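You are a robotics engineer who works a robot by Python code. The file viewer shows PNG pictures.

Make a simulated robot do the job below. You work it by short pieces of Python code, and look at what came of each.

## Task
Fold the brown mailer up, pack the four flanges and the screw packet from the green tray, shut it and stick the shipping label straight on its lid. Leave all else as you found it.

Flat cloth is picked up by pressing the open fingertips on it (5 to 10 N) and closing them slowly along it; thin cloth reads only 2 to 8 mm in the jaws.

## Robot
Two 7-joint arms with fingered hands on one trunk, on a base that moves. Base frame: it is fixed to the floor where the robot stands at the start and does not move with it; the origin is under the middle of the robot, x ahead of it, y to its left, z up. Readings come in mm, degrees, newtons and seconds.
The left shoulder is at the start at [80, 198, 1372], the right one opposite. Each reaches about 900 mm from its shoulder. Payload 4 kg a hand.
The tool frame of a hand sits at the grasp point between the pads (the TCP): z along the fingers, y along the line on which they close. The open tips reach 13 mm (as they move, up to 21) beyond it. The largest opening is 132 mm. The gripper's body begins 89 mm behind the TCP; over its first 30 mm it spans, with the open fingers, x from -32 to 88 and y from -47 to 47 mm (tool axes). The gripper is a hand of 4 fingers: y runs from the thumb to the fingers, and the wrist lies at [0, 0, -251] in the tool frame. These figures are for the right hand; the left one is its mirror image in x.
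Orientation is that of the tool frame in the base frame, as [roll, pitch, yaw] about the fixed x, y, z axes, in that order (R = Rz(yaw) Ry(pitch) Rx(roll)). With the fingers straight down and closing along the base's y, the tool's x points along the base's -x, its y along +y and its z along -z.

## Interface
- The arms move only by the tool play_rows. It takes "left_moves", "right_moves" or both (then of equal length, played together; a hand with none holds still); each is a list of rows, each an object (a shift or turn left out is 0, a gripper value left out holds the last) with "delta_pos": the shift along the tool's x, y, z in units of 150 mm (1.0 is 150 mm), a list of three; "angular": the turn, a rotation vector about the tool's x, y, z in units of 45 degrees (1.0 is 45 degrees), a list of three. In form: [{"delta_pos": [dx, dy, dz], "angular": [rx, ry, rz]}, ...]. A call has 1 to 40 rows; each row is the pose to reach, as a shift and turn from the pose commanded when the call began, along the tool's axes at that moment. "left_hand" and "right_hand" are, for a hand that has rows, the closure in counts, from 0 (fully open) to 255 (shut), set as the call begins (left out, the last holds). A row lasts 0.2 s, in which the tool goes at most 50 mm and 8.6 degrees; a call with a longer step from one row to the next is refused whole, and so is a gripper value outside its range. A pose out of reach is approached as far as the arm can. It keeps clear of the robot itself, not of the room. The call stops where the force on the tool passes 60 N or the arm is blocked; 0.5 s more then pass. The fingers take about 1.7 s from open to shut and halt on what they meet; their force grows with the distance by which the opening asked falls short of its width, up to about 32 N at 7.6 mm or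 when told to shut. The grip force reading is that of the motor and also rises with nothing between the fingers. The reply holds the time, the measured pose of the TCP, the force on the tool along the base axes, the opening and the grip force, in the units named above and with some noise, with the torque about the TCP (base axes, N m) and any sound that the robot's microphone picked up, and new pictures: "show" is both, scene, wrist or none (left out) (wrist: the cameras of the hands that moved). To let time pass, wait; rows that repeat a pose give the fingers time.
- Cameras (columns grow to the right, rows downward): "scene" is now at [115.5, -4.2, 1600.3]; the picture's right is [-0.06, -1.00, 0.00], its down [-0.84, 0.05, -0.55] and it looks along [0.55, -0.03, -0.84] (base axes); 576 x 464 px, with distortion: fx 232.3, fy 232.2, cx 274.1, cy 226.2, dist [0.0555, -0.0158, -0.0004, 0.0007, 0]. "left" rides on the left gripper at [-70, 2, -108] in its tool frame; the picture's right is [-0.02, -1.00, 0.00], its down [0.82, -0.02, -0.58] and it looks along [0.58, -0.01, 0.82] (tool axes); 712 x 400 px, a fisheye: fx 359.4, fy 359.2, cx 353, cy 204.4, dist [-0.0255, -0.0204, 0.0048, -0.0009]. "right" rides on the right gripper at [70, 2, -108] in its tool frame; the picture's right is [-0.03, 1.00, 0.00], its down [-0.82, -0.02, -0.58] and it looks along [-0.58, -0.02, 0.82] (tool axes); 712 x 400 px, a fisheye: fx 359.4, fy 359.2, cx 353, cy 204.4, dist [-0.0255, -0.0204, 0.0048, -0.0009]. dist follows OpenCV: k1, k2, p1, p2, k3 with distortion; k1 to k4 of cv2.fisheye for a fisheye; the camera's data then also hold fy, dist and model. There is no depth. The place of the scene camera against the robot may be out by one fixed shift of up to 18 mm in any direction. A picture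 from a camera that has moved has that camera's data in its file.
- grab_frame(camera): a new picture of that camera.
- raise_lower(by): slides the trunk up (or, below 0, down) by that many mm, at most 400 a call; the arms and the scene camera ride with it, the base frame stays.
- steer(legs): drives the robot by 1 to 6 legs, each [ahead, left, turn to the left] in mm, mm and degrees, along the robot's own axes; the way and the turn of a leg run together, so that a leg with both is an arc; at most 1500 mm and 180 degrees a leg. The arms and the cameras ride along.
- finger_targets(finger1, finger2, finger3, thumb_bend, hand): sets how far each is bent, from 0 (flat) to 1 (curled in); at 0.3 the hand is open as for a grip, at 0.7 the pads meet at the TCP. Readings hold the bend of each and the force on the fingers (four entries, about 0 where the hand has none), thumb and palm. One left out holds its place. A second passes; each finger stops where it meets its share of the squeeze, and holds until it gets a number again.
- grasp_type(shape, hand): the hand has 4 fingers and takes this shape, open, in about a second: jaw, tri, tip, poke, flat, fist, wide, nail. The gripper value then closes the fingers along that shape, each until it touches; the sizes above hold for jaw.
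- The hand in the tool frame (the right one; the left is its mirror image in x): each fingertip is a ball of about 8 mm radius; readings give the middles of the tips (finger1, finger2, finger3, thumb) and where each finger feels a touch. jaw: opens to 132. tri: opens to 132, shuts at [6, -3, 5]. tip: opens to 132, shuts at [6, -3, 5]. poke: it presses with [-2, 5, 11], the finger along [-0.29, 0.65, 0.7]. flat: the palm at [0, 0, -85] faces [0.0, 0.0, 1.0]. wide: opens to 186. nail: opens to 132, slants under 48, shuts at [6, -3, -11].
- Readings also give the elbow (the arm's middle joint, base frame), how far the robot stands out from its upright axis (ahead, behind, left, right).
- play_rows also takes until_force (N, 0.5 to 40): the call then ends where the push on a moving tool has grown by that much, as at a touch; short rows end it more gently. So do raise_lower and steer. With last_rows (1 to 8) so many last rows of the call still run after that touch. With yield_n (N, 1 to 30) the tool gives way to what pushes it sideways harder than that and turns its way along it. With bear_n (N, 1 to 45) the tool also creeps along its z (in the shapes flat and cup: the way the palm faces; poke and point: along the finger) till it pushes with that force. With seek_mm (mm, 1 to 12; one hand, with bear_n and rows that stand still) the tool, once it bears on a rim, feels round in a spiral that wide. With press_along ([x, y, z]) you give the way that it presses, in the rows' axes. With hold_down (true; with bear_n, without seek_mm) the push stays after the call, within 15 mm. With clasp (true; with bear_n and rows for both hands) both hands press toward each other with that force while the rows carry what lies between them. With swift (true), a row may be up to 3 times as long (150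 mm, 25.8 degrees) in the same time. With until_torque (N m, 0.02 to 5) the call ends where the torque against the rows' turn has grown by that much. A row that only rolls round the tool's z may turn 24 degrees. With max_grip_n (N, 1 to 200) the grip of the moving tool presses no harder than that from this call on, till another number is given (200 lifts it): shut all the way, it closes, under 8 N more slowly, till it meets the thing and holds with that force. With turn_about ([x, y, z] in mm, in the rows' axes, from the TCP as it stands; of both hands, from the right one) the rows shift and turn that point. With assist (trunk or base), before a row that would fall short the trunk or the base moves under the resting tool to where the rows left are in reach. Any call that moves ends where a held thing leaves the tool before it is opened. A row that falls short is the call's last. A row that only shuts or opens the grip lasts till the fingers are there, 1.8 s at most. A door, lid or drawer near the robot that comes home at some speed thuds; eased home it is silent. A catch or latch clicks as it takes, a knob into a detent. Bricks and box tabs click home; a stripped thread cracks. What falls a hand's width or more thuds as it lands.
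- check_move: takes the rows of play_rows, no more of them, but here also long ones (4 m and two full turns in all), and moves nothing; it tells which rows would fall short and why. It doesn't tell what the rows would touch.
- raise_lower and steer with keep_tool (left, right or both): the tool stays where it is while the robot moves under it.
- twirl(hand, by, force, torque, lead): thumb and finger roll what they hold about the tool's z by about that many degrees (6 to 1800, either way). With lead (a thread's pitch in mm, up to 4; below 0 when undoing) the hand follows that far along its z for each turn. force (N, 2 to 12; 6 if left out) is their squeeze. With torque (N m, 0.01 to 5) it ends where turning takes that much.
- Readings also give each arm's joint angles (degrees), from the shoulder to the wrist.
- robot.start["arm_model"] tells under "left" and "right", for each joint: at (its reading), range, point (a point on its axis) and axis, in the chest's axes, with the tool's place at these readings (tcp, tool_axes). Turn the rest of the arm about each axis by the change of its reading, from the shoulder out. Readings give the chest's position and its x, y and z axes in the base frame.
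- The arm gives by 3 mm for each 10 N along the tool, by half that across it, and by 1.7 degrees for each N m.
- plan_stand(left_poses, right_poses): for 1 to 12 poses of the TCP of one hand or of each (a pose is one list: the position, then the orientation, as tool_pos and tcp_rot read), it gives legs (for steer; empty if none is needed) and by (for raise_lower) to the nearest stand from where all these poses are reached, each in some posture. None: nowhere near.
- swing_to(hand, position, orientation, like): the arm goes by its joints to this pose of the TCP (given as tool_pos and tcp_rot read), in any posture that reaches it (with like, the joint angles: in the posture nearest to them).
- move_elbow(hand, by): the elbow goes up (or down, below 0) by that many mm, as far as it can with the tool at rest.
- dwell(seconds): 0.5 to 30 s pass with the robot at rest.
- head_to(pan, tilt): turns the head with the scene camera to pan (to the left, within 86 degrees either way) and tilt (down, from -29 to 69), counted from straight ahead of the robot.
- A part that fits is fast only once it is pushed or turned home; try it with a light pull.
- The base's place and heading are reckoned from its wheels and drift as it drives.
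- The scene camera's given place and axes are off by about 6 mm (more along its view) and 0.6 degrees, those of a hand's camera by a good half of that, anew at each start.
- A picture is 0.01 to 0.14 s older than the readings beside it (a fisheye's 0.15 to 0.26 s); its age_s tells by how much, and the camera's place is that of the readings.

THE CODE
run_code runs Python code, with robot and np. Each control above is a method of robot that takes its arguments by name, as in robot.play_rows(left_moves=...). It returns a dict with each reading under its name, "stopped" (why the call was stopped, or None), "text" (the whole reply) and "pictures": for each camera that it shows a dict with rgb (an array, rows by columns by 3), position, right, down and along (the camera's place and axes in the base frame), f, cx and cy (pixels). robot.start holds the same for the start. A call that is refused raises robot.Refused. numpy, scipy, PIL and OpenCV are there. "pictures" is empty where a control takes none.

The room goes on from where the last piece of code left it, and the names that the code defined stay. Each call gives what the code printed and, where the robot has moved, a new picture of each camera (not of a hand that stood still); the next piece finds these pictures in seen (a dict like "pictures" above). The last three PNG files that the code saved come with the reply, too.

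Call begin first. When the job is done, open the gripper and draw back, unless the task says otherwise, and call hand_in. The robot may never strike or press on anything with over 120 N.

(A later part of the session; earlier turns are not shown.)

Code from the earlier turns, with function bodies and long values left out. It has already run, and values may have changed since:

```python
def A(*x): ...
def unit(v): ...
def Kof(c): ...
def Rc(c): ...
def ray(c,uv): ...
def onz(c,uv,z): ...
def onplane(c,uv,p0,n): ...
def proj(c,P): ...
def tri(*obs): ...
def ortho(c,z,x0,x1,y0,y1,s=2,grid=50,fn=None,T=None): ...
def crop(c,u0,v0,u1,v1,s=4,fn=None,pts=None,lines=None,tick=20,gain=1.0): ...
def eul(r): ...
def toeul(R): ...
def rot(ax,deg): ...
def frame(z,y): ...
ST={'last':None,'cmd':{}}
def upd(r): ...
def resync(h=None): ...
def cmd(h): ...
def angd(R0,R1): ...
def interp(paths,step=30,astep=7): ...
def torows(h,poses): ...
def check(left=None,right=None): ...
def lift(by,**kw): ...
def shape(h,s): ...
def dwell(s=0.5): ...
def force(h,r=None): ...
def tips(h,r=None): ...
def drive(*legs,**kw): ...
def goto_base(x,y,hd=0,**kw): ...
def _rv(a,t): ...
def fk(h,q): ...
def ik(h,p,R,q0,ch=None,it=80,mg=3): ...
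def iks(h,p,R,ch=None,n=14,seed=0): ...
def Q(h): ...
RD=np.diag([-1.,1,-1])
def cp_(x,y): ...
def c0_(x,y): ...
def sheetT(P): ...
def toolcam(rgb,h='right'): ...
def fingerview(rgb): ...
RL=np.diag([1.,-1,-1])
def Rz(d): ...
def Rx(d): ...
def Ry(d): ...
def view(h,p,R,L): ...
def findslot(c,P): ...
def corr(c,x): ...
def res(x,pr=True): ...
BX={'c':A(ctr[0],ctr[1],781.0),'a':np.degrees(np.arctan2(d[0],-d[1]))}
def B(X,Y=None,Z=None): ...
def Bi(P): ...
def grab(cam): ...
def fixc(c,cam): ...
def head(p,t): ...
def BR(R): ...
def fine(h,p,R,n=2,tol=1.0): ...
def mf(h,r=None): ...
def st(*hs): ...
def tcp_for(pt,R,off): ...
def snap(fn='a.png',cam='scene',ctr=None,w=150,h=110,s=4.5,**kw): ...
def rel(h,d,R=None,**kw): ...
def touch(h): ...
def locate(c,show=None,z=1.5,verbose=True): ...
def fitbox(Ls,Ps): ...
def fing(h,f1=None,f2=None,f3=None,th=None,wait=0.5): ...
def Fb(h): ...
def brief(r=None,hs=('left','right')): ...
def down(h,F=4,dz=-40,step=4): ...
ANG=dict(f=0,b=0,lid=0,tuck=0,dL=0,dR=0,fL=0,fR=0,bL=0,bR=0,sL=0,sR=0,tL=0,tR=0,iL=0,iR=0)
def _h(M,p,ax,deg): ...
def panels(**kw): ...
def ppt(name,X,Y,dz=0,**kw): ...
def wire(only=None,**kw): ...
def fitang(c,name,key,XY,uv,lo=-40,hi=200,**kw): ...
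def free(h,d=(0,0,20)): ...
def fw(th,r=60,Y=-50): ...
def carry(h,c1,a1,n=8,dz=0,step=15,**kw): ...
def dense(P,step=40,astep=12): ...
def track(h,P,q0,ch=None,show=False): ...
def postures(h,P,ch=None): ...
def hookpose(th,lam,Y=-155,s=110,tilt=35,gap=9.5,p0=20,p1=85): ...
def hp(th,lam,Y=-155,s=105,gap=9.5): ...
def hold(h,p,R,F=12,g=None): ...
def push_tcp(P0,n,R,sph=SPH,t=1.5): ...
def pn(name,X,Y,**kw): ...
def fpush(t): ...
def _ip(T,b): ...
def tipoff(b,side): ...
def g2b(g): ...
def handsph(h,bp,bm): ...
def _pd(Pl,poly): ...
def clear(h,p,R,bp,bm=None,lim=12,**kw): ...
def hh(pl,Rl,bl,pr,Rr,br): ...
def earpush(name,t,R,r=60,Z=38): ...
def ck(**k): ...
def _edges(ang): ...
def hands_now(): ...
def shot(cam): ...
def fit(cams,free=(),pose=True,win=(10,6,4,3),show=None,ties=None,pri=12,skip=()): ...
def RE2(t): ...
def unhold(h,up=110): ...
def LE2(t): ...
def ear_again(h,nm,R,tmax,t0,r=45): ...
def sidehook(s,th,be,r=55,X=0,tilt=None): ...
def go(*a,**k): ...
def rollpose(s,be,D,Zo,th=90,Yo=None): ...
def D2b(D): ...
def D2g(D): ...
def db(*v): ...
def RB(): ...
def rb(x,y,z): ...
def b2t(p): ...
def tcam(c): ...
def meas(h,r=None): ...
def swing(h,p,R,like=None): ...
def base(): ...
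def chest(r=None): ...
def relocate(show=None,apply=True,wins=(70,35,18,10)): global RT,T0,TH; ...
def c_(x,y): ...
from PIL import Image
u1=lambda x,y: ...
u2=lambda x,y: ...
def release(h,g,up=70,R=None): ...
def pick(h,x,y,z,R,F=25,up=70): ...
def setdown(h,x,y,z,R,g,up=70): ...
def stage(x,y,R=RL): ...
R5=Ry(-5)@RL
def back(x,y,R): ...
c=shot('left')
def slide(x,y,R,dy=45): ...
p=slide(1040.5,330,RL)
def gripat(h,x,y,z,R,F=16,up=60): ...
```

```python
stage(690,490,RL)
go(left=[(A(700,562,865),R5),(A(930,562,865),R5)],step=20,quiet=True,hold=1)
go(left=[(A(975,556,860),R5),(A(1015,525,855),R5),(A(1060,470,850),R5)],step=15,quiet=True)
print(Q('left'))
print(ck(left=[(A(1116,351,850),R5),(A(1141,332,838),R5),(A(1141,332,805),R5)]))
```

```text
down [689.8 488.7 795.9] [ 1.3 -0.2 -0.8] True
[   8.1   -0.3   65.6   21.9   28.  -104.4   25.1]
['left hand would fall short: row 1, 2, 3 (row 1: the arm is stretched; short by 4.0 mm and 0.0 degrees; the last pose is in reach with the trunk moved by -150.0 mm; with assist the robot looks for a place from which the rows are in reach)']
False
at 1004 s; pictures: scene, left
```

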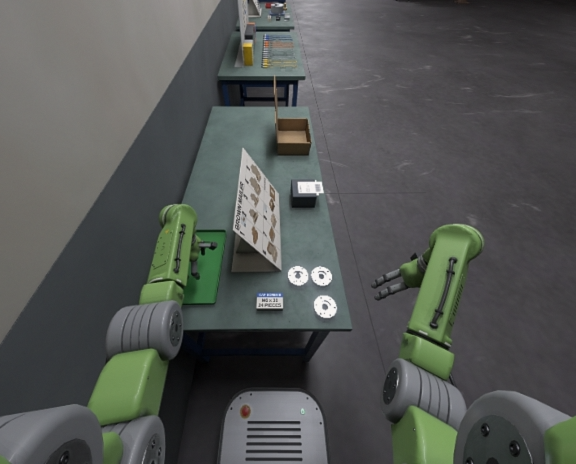

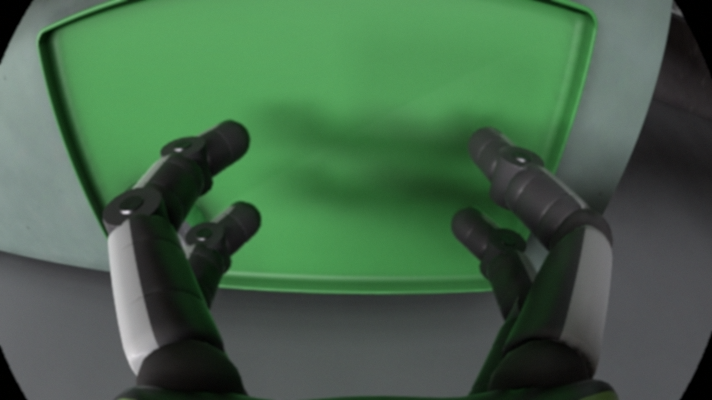

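```python
drive([65,0,0])
go(left=[(A(1116,351,850),R5),(A(1141,332,838),R5)],step=20,quiet=True,hold=2)
print(ST['last']['stands out'],Q('left'))
c=shot('left'); ortho(c,804,1000,1220,240,460,s=3.5,grid=20,fn='c.png')
```

```text
base [773.2 952.7 -90. ] None
[693.0, 275.0, 398.0, 460.0] [ 15.3  35.3  31.4  11.9  22.6 -92.1  13.2]
at 1008 s; pictures: scene, right, left, c.png
```

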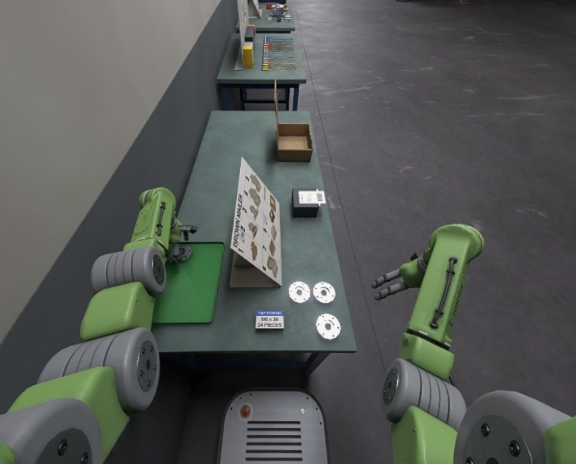

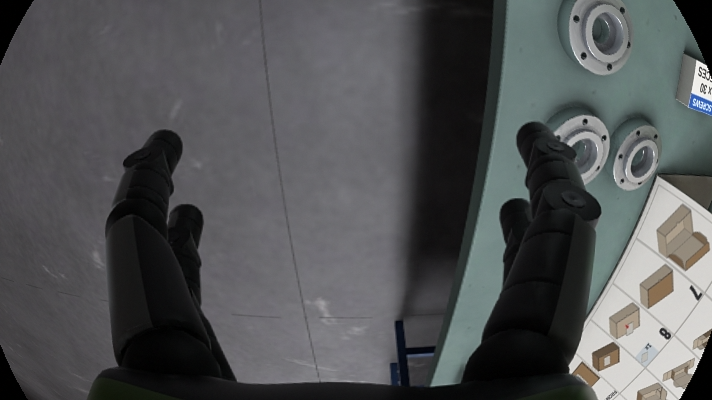

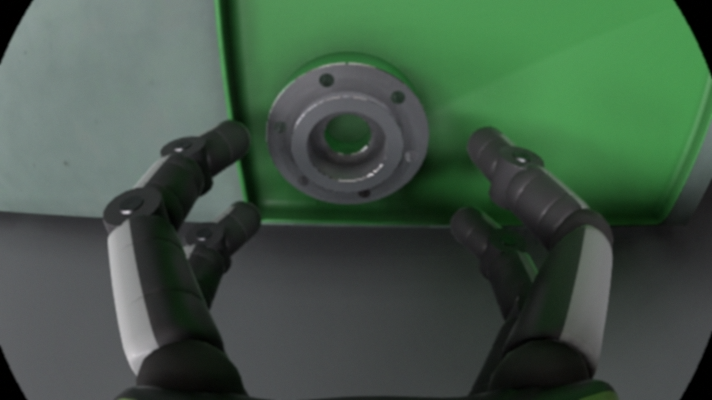

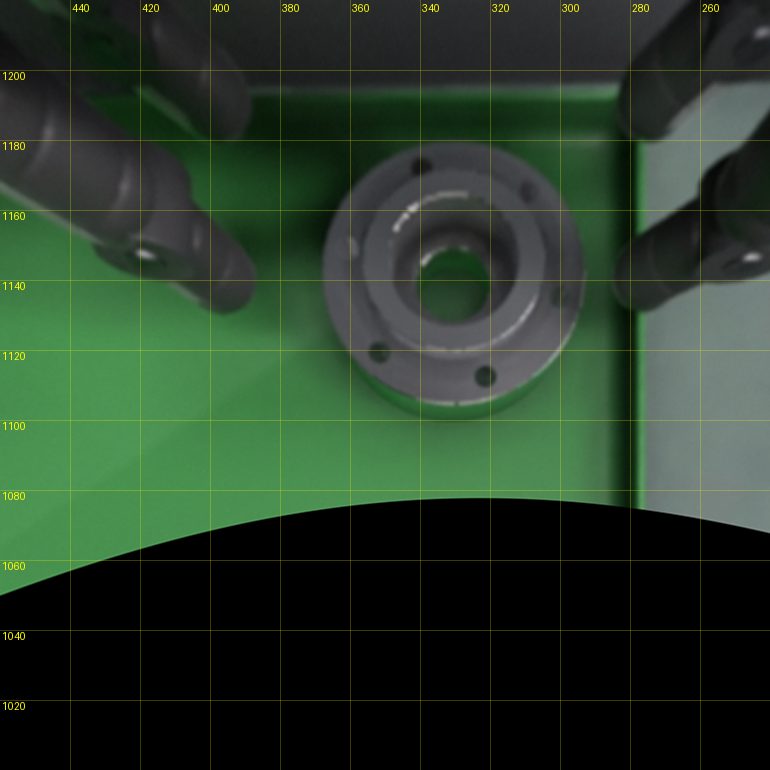

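```python
p=slide(1142,330.5,R5)
gripat('left',p[0],p[1]-6.5,801,R5)
go(left=(A(1090,440,870),R5),step=15,resume=False,quiet=True)
drive([-70,0,0]); brief()
c=shot('scene'); Image.fromarray(c['rgb'][200:380,120:400]).resize((1120,720),Image.LANCZOS).save('s.png')
```

```text
[1140.5  332.3  808.9] None
[1140.3  379.   809.8] [ 0.2 -1.3  0.2] None
 at [1137.9  373.5  800.6] None
  TEXT: stops so far: 6
  L p [1138.2  373.3  800.4] box [483.4 784.9  19.4] F [-0.2 -0.1 -0.1] w 58.8 ff [14.4, 13.9, 14.1, 0.0, 13.2, 0.0]
  TEXT: stops so far: 6
  L p [1137.5  376.1  861.4] box [482.7 787.7  80.4] F [ 0.   0.3 -1.4] w 58.8 ff [14.4, 14.1, 14.2, 0.0, 13.4, 0.1]
base [ 776.4 1026.   -89.9] None
  TEXT: stops so far: 6
  L p [1087.3  514.4  874.2] box [432.6 925.9  93.2] F [-0.2 -0.8 -2.7] w 59.0 ff [14.7, 15.3, 14.9, 0.1, 14.7, 0.0]
  R p [399.5 610.2 931.3] box [-255.3 1021.7  150.3] F [-1.4  0.2  0.3] w 131.9 ff [0.0, 0.0, 0.0, 0.1, 0.0, 0.0]
at 1024 s; pictures: scene, right, left, s.png
```

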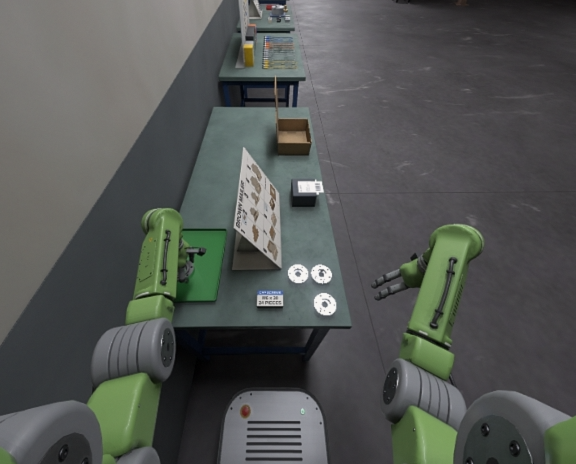

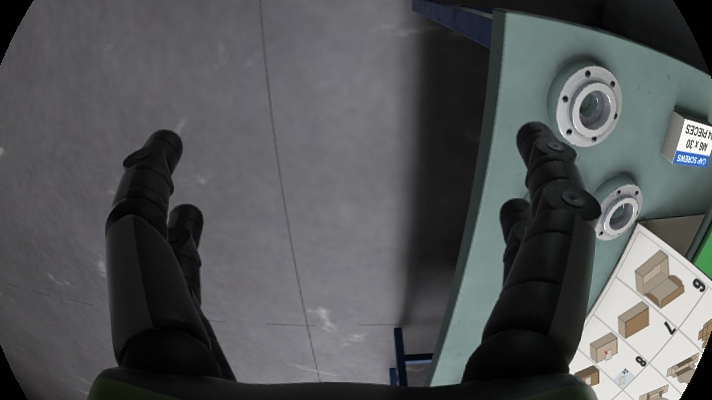

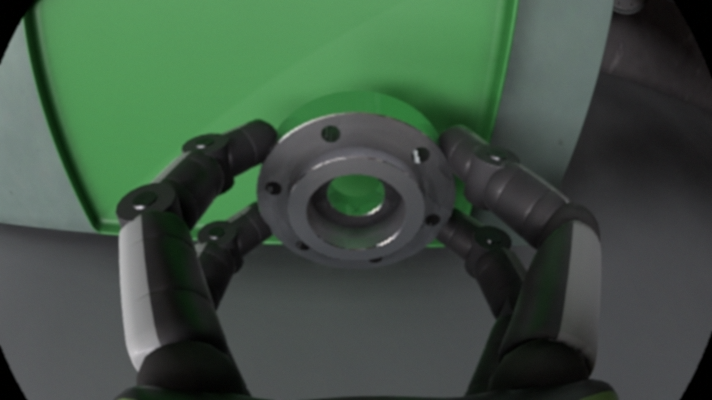

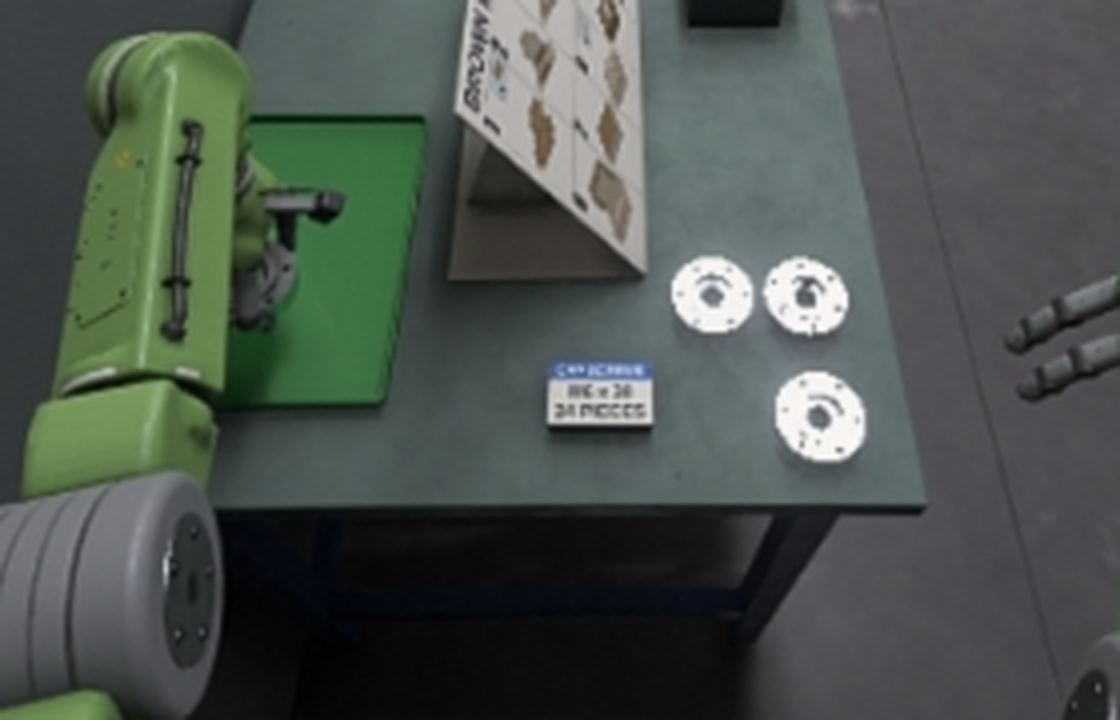

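```python
go(left=(A(1010,555,900),Rz(-90)@R5),step=15,resume=False,quiet=True); print(Q('left'),ST['last']['stands out'])
RD10=Ry(-10)@RD; RL10=Ry(-10)@RL
go(right=[(A(560,590,900),Rz(-90)@RD10),(A(600,602,840),Rz(-90)@RD10)],rg=100,hold=3,step=20)
c=shot('right'); ortho(c,801,520,740,440,660,s=3.5,grid=20,fn='c.png'); print(Q('right'))
```

```text
[   5.9  -32.1   83.1   48.    38.9 -115.3  -57.4] [507.0, 275.0, 305.0, 460.0]
  TEXT: stops so far: 6
  R p [599.9 597.7 838.4] box [ -54.9 1009.2   57.4] F [ 0.1 -0.1 -0.1] w 79.5 ff [0.0, 0.1, 0.0, 0.0, 0.1, 0.1]
[  -3.9  -33.1   51.1   81.9   34.6 -109.3  -50.9]
at 1033 s; pictures: scene, right, left, c.png
```

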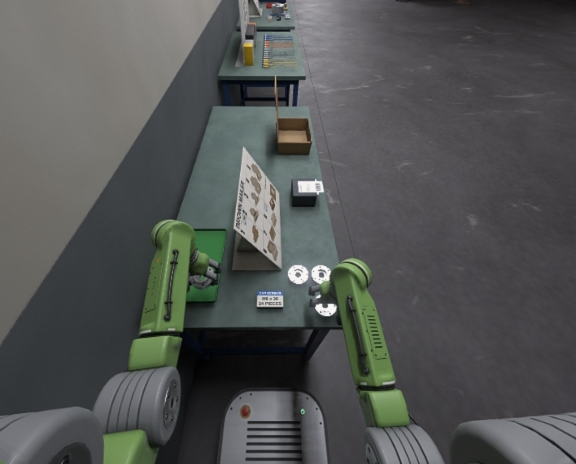

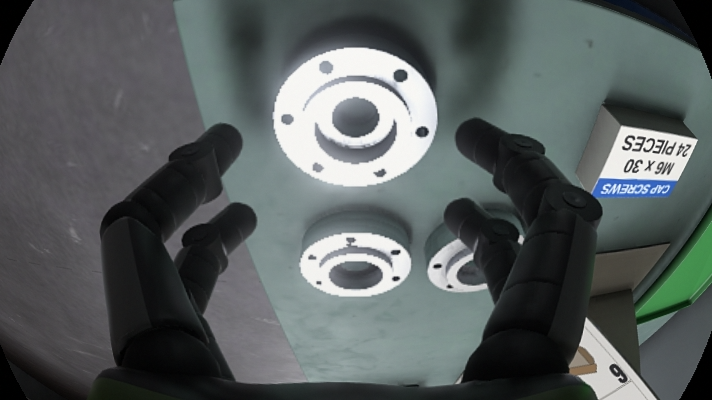

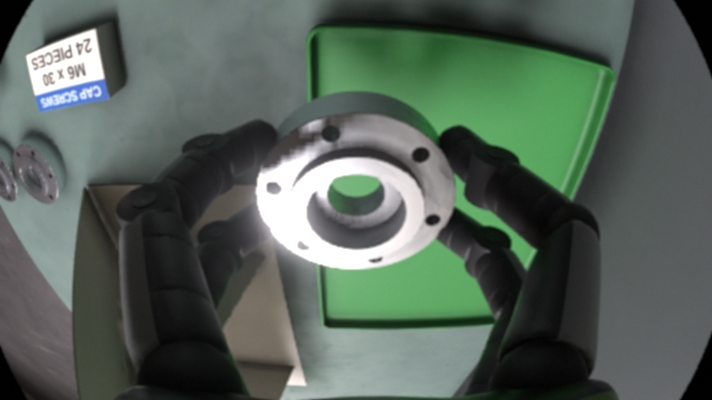

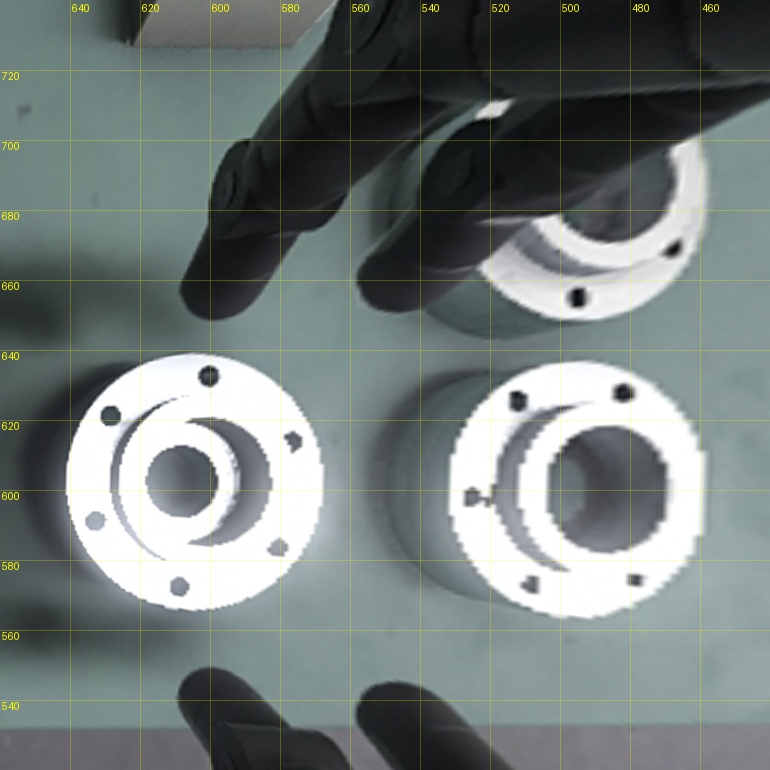

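```python
pick('right',602.5,605.4,799.5,Rz(-90)@RD10,F=16,up=60)
go(left=(rb(480,220,930),None),right=(rb(470,-200,930),None),step=15,resume=False,quiet=True)
print(Q('left'),Q('right'),ST['last']['stands out'])
drive([-130,0,0]); drive([0,-500,0]); 
c=shot('scene'); Image.fromarray(c['rgb']).resize((1152,928),Image.LANCZOS).save('s.png'); brief()
```

```text
at [602.9 605.5 800.3] None
  TEXT: stops so far: 6
  R p [602.9 605.4 800. ] box [ -51.9 1016.9   19. ] F [ 0.2  0.  -0.1] w 59.4 ff [13.5, 14.7, 14.2, 0.0, 13.0, 0.0]
  TEXT: stops so far: 6
  R p [603.  605.  861.3] box [ -51.8 1016.5   80.3] F [ 0.   0.1 -1.6] w 59.4 ff [13.5, 14.8, 14.3, 0.0, 13.0, 0.0]
[   3.7  -31.1   87.    46.1   41.2 -119.8  -52.7] [   0.3  -29.    64.7   76.3   45.8 -127.9  -44.5] [518.0, 275.0, 292.0, 275.0]
base [ 776.6 1153.9  -89.9] None
base [ 271.8 1150.2  -89.4] None
  TEXT: stops so far: 6
  L p [500.8 674.7 927.5] box [-154.  1086.1  146.5] F [ 0.5  0.2 -1.8] w 59.0 ff [14.8, 15.3, 14.7, 0.0, 14.6, 0.0]
  R p [ 79.5 684.1 929.6] box [-575.3 1095.5  148.6] F [-0.3 -0.1 -1.6] w 59.6 ff [13.5, 14.9, 15.6, 0.0, 13.2, 0.1]
at 1048 s; pictures: scene, right, left, s.png
```

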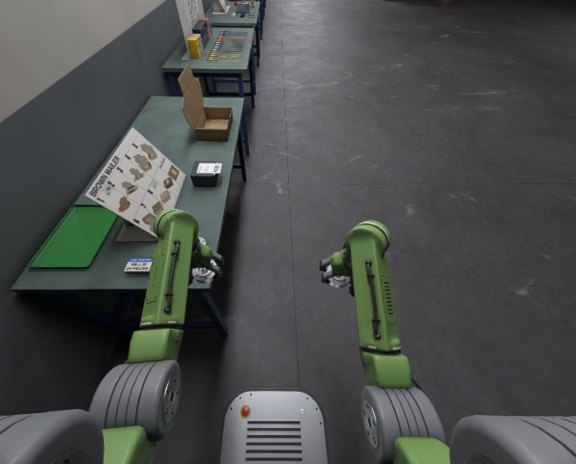

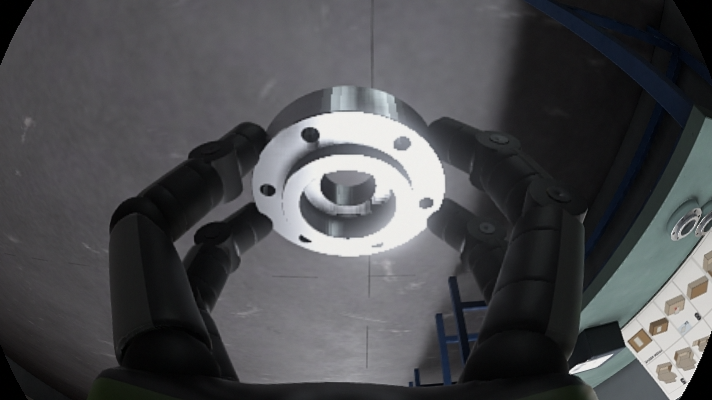

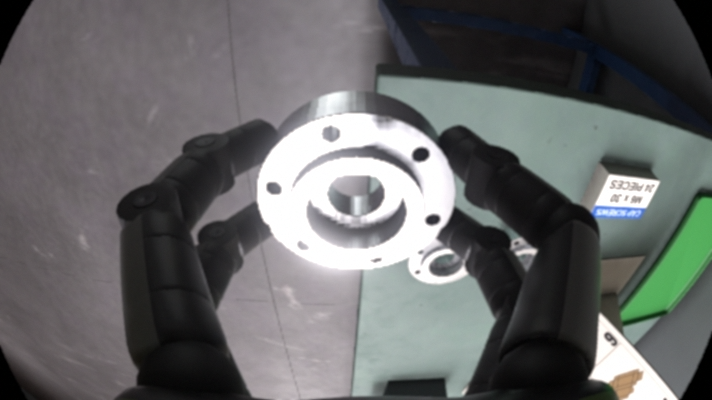

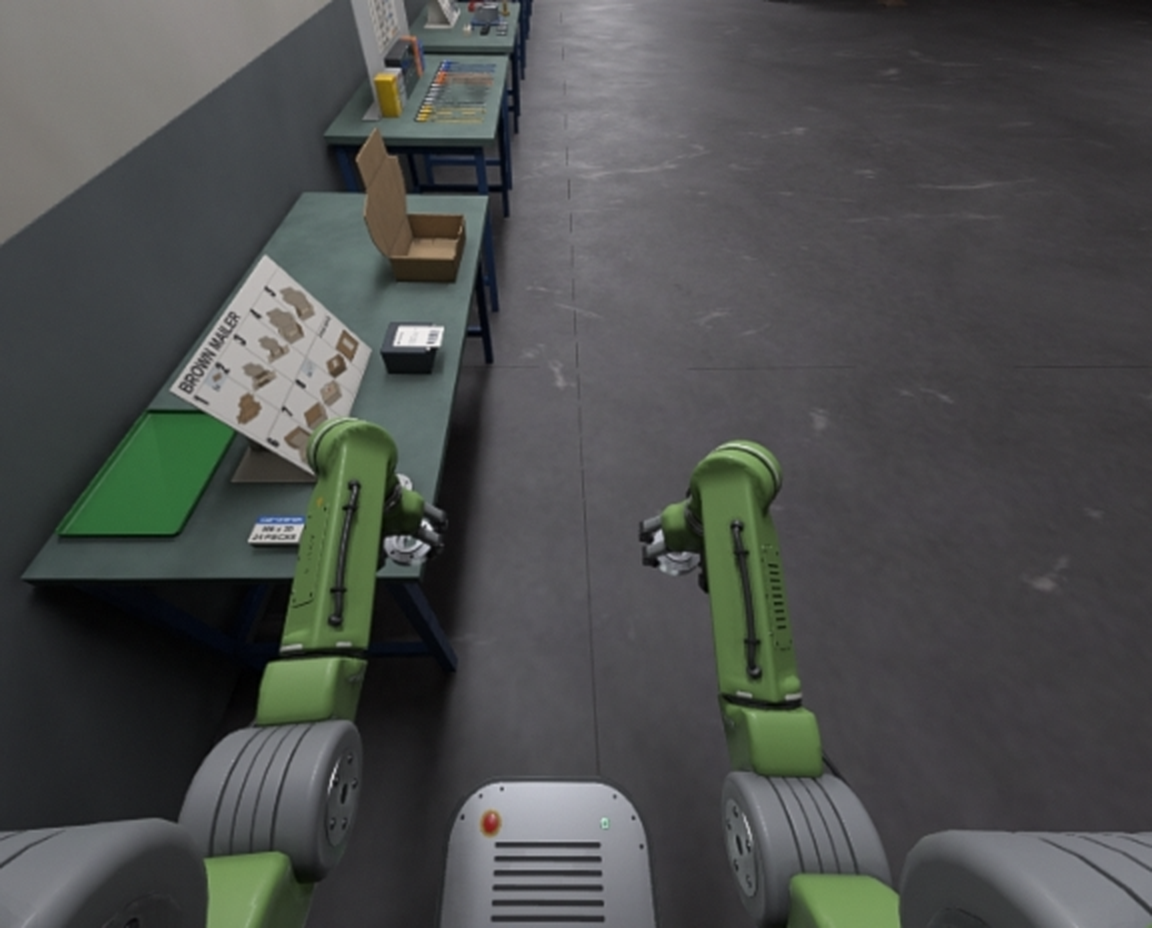

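```python
drive([0,-290,0]); drive([1000,0,0],[560,0,0]); drive([0,0,90])
relocate('r.png'); brief()
```

```text
base [ -28.8 1149.6  -89.6] None
base [  16.6 -429.5  -86.9] None
base [  19.  -432.5    1.4] None
relocate [ 14.1 -14.7  -1.4] n 150 med 1.2
 base [   4.5 -418.2    2.9]
  TEXT: stops so far: 6
  L p [ 471.8 -168.4  928.1] box [-182.9  243.1  147.1] F [ 0.6  0.3 -2.4] w 58.4 ff [14.3, 15.4, 14.8, 0.0, 14.7, 0.0]
  R p [ 479.4 -590.2  930.5] box [-175.1 -178.8  149.5] F [-0.2  0.2 -1.9] w 59.4 ff [14.5, 14.5, 16.2, 0.0, 12.8, 0.0]
at 1065 s; pictures: scene, right, left, r.png
```

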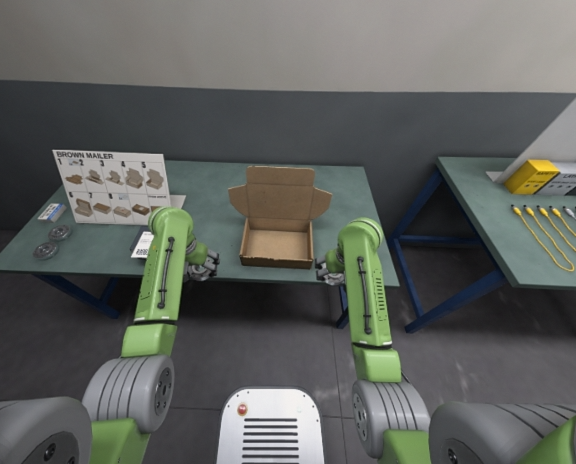

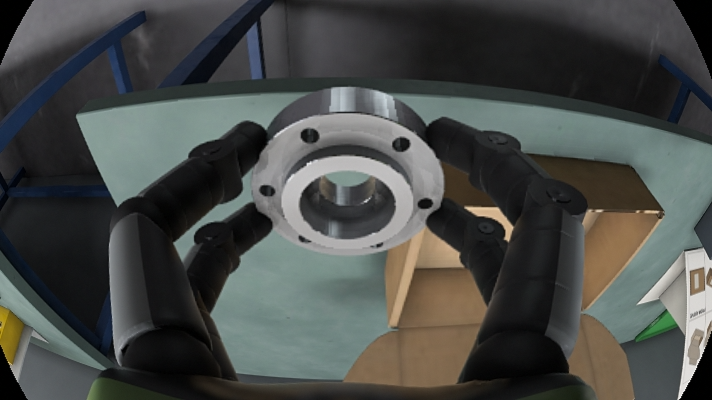

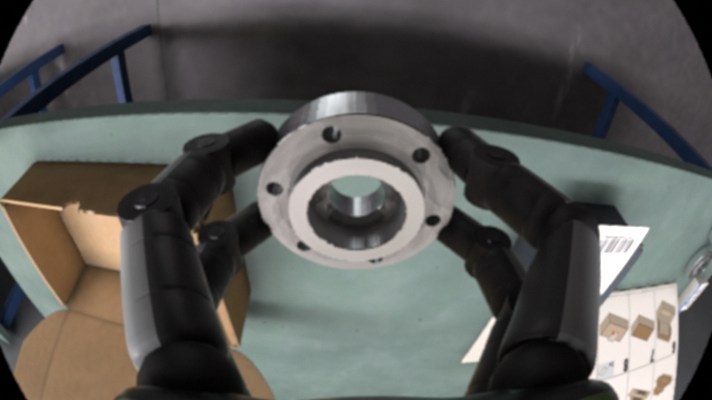

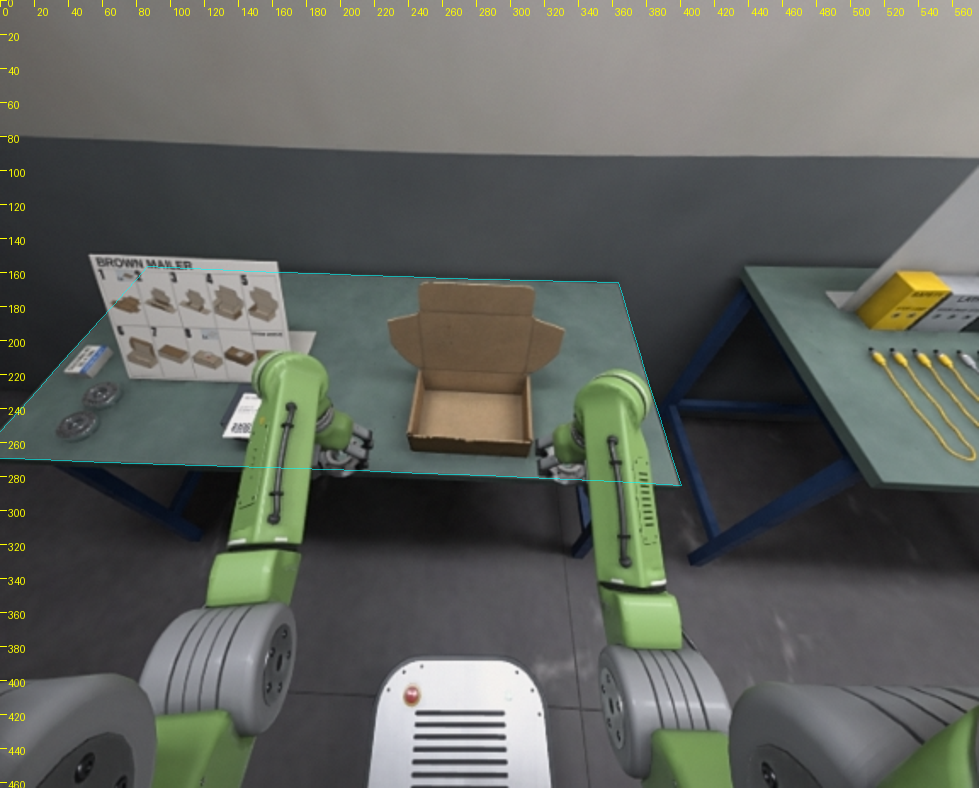

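```python
goto_base(125,-411,0); relocate()
print(ANG,BX)
fit([shot('scene')],free=('f','b','lid','tuck','dL','dR'),show=['a.png'])
cs=[shot('scene'),shot('left'),shot('right')]
fit(cs,free=('f','b','lid','tuck','dL','dR'),show=['a.png','b.png','c.png'])
```

```text
base [ 116.8 -404.5    0.3] None
relocate [-0.1  0.7  0. ] n 157 med 1.4
 base [ 116.9 -405.1    0.2]
{'f': np.float64(85.23051948708944), 'b': np.float64(85.13766980744403), 'lid': np.float64(1.5784976624797986), 'tuck': 0, 'dL': 0, 'dR': 0, 'fL': 90, 'fR': 90, 'bL': 90, 'bR': 90, 'sL': np.float64(88.219964578355), 'sR': 90, 'tL': 90, 'tR': 90, 'iL': 90, 'iR': 90} {'c': array([ 654.6, -411.5,  781. ]), 'a': np.float64(-0.011214956276357473)}
fit [ 652.3 -407.6] -0.59 {'f': np.float64(84.8), 'b': np.float64(85.2), 'lid': np.float64(1.1), 'tuck': np.float64(1.5), 'dL': np.float64(0.1), 'dR': np.float64(2.8)} n 366 med 0.06
fit [ 652.8 -407.2] -0.44 {'f': np.float64(85.6), 'b': np.float64(86.3), 'lid': np.float64(0.1), 'tuck': np.float64(1.4), 'dL': np.float64(-1.1), 'dR': np.float64(1.5)} n 752 med 0.54
at 1068 s; pictures: scene, right, left, a.png, b.png, c.png
```

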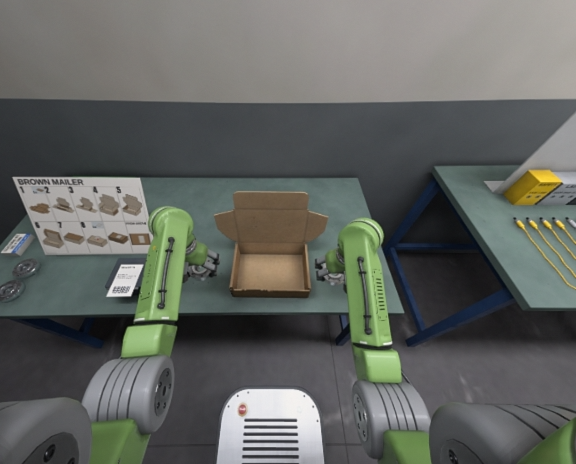

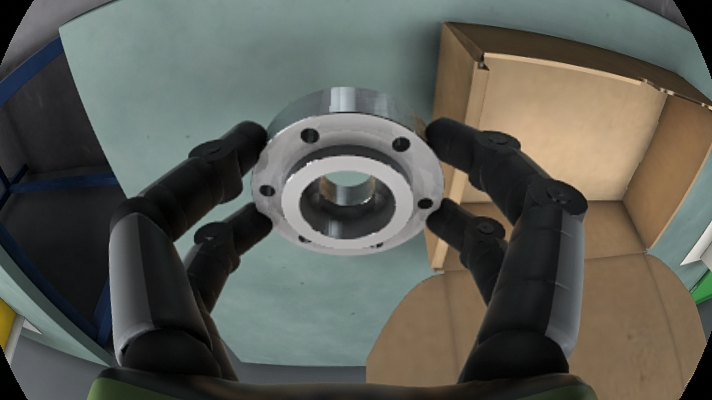

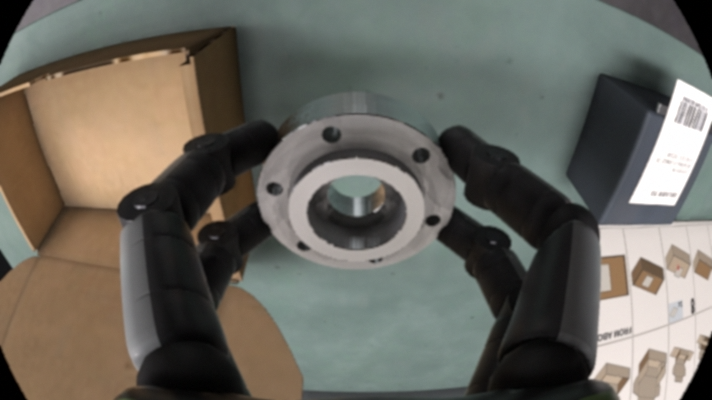

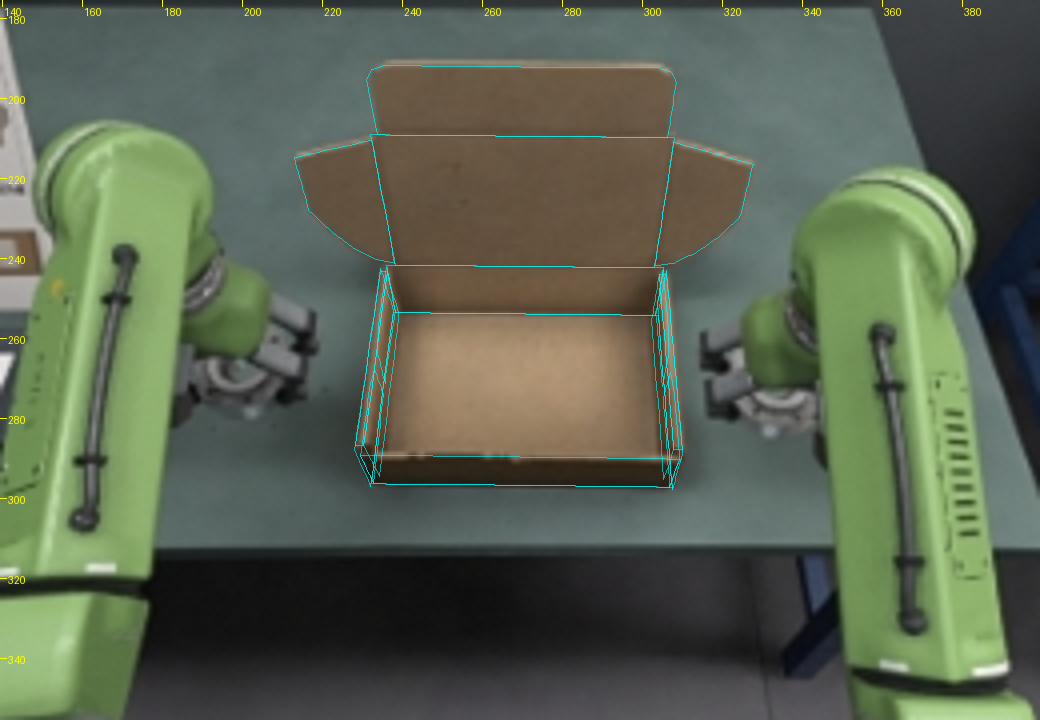

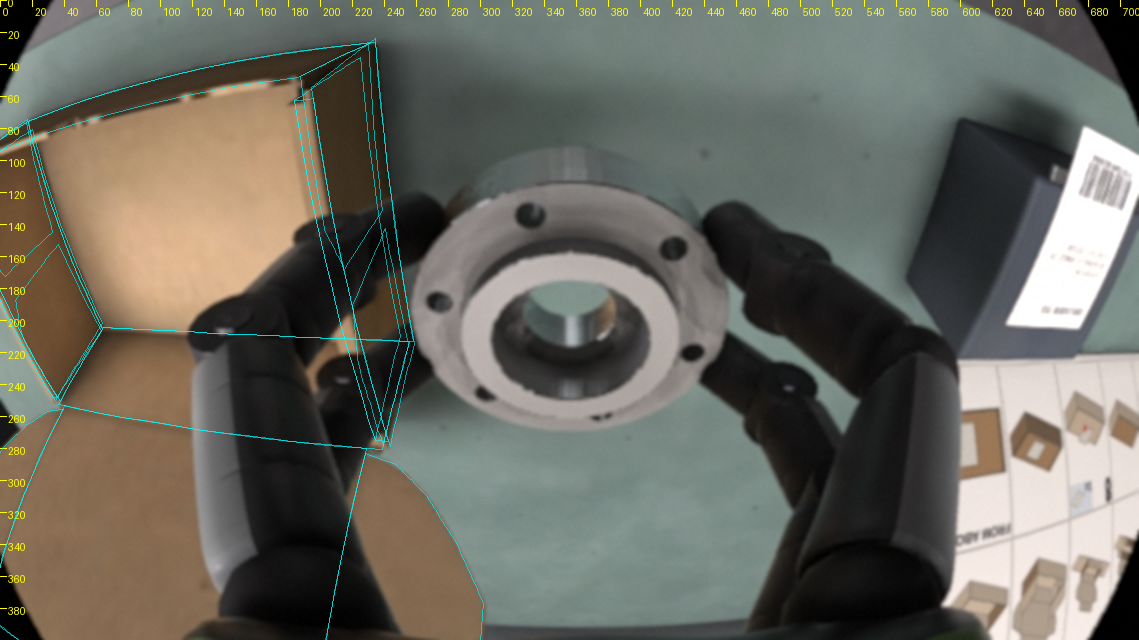

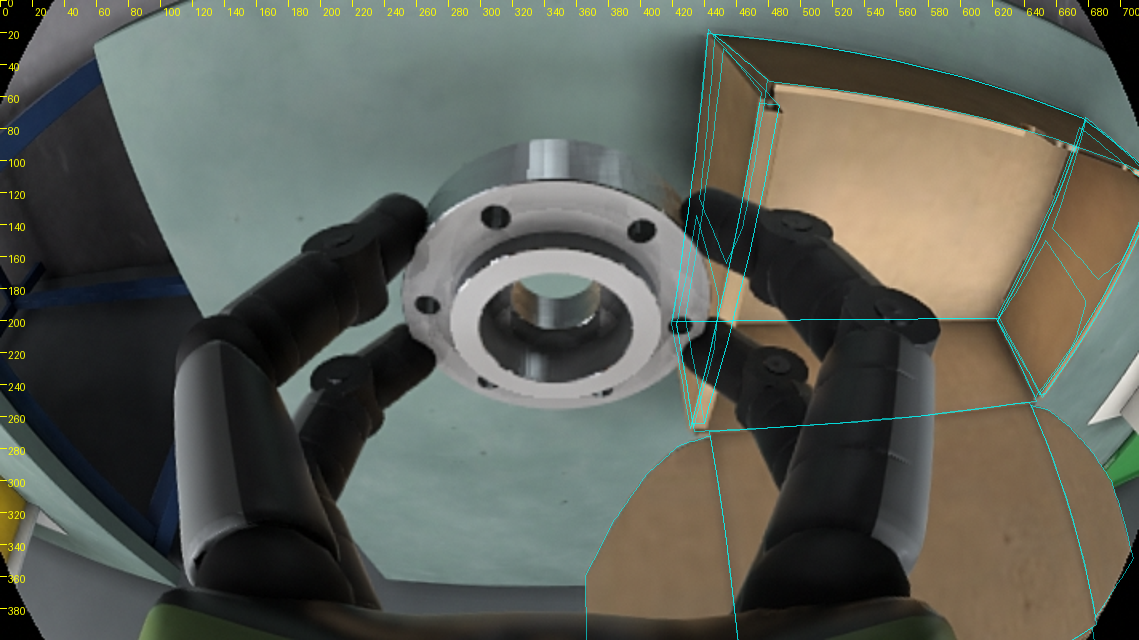

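```python
Rl=BR(R5) if callable(BR) else None
print(Rl.round(2))
for X,Y,h,R in ((-33,62,'left',BR(R5)),(45,-62,'right',BR(RD10)),(45,62,'left',BR(RL10)),(-33,-62,'right',BR(RD10))):
    for z in (21,60,110):
        print(h,X,Y,z,clear(h,B(X,Y,z),R,0.49,lim=30))
print(ST['last']['left_fingertips'],ST['last']['left_bend'])
def inbox(h,X,Y,R,zt,g=112):
    go(**{h:[(B(X-25,Y,125),R),(B(X,Y,112),R)]},step=15,resume=False,quiet=True)
    fine(h,B(X,Y,108),R)
    p=cmd(h)[0]
    r=go(**{h:(p+A(0,0,zt+14-108),R)},step=5,until_force=3,resume=False,quiet=True,pre=False); print(' mid',Bi(meas(h)[0]),mf(h),r['stopped'])
    if r['stopped']: raise RuntimeError('touch')
    fine(h,B(X,Y,zt+9),R,tol=0.8)
    p=cmd(h)[0]
    r=go(**{h:(p+A(0,0,-18),R)},step=2,until_force=3,resume=False,quiet=True,pre=False); print(' down',Bi(meas(h)[0]),mf(h),bool(r['stopped']))
inbox('left',-33,62,BR(R5),20)
```

```text
[[ 1.  -0.   0.1]
 [-0.  -1.  -0. ]
 [ 0.1  0.  -1. ]]
left -33 62 21 {'base': (4, 'f+tip'), 'f': (26, 'f+p'), 'fL': (13, 'f-m'), 'bL': (23, 'f-d'), 'sL': (18, 'f-m'), 'tL': (16, 'f-m'), 'iL': (11, 'f-m'), 'table': (6, 'f+tip')}
left -33 62 60 {'fL': (14, 'f-m'), 'bL': (25, 'f-d'), 'sL': (19, 'f-m'), 'tL': (12, 'f-m'), 'iL': (12, 'f-m')}
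left -33 62 110 {'fL': (27, 'f-tip'), 'tL': (25, 'f-tip'), 'iL': (25, 'f-tip')}
right 45 -62 21 {'base': (2, 'f+tip'), 'b': (16, 'f-tip'), 'lid': (24, 'wrist'), 'tuck': (22, 'wrist'), 'fR': (27, 'f-m'), 'bR': (13, 'f-m'), 'sR': (16, 'f-m'), 'tR': (13, 'f-m'), 'iR': (9, 'f-m'), 'table': (5, 'f+tip')}
right 45 -62 60 {'b': (19, 'f-tip'), 'lid': (23, 'f-d'), 'tuck': (24, 'wrist'), 'bR': (15, 'f-m'), 'dR': (27, 'f-d'), 'sR': (16, 'f-m'), 'tR': (9, 'f-m'), 'iR': (9, 'f-m')}
right 45 -62 110 {'lid': (22, 'f-tip'), 'bR': (27, 'f-tip'), 'dR': (26, 'f-tip'), 'sR': (27, 'f-tip'), 'tR': (22, 'f-tip'), 'iR': (22, 'f-tip')}
left 45 62 21 {'base': (2, 'f+tip'), 'b': (16, 'f+tip'), 'lid': (24, 'wrist'), 'tuck': (22, 'wrist'), 'fL': (27, 'f-m'), 'bL': (13, 'f-m'), 'sL': (17, 'f-m'), 'tL': (15, 'f-m'), 'iL': (10, 'f-m'), 'table': (5, 'f+tip')}
left 45 62 60 {'b': (19, 'f+tip'), 'lid': (23, 'f+d'), 'tuck': (24, 'wrist'), 'bL': (15, 'f-m'), 'dL': (27, 'f-d'), 'sL': (19, 'f-m'), 'tL': (12, 'f-m'), 'iL': (12, 'f-m')}
left 45 62 110 {'lid': (22, 'f+tip'), 'bL': (27, 'f-tip'), 'dL': (26, 'f-tip'), 'sL': (29, 'f-tip'), 'tL': (24, 'f-tip'), 'iL': (24, 'f-tip')}
right -33 -62 21 {'base': (2, 'f+tip'), 'f': (21, 'f-p'), 'fR': (13, 'f-m'), 'bR': (23, 'f-tip'), 'sR': (16, 'f-m'), 'tR': (13, 'f-m'), 'iR': (9, 'f-m'), 'table': (5, 'f+tip')}
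right -33 -62 60 {'f': (28, 'f+m'), 'fR': (14, 'f-m'), 'bR': (25, 'f-tip'), 'sR': (16, 'f-m'), 'tR': (9, 'f-m'), 'iR': (9, 'f-m')}
right -33 -62 110 {'fR': (26, 'f-tip'), 'sR': (27, 'f-tip'), 'tR': (22, 'f-tip'), 'iR': (22, 'f-tip')}
[[-18.6, 37.2, 4.3], [18.6, 40.7, 4.9], [18.3, -39.2, 5.0], [-17.7, -35.7, 4.9]] [0.52, 0.5, 0.51, 0.53]
 mid [-31.3  60.8  33.1] [-0.3  0.2 -2.6] None
 down [-33.1  61.2  18.7] [-0.9  0.2 -0.1] True
at 1080 s; pictures: scene, left
```

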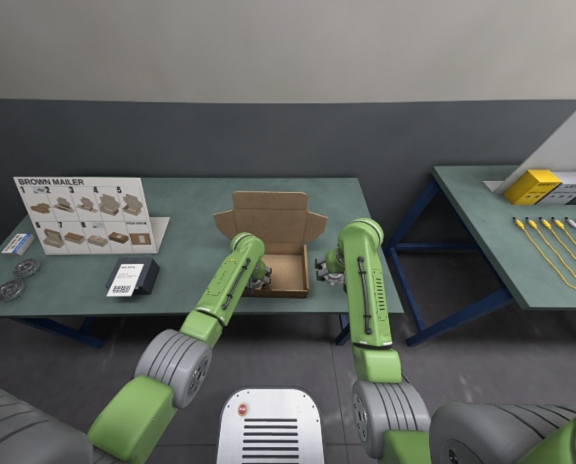

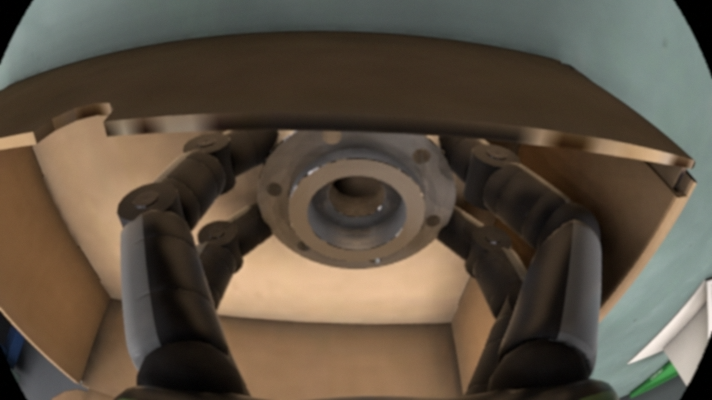

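```python
def outbox(h,g=112):
    resync(h); go(**{h:(None,None),h[0]+'g':g},hold=4,pre=False,quiet=True)
    p,R0=cmd(h); r=go(**{h:(p+A(0,0,35),R0)},step=5,quiet=True,pre=False,until_force=3); print(' out',mf(h),r['stopped'])
    go(**{h:[(p+A(-2,0,95),R0),(p+A(-30,0,125),R0)]},step=15,quiet=True)
outbox('left')
c=shot('left'); crop(c,0,0,712,400,s=1.8,fn='a.png',lines=wire())
go(left=(B(-50,230,150),None),quiet=True)
inbox('right',45,-62,BR(RD10),22)
```

```text
out [-0.2  0.2  0.4] None
 mid [ 47.  -62.2  68.5] [-0.4 -0.1 -1.3] stopped in row 10 (right hand): the force on the tool changed by as much as was asked; the commanded pose now lies on the row's line, as far along as the tool got
Traceback (most recent call last):
  File "code123", line 8, in <module>
    inbox('right',45,-62,BR(RD10),22)
    ~~~~~^^^^^^^^^^^^^^^^^^^^^^^^^^^^
  File "code122", line 12, in inbox
    if r['stopped']: raise RuntimeError('touch')
                     ^^^^^^^^^^^^^^^^^^^^^^^^^^^
RuntimeError: touch
at 1095 s; pictures: scene, right, left, a.png
```

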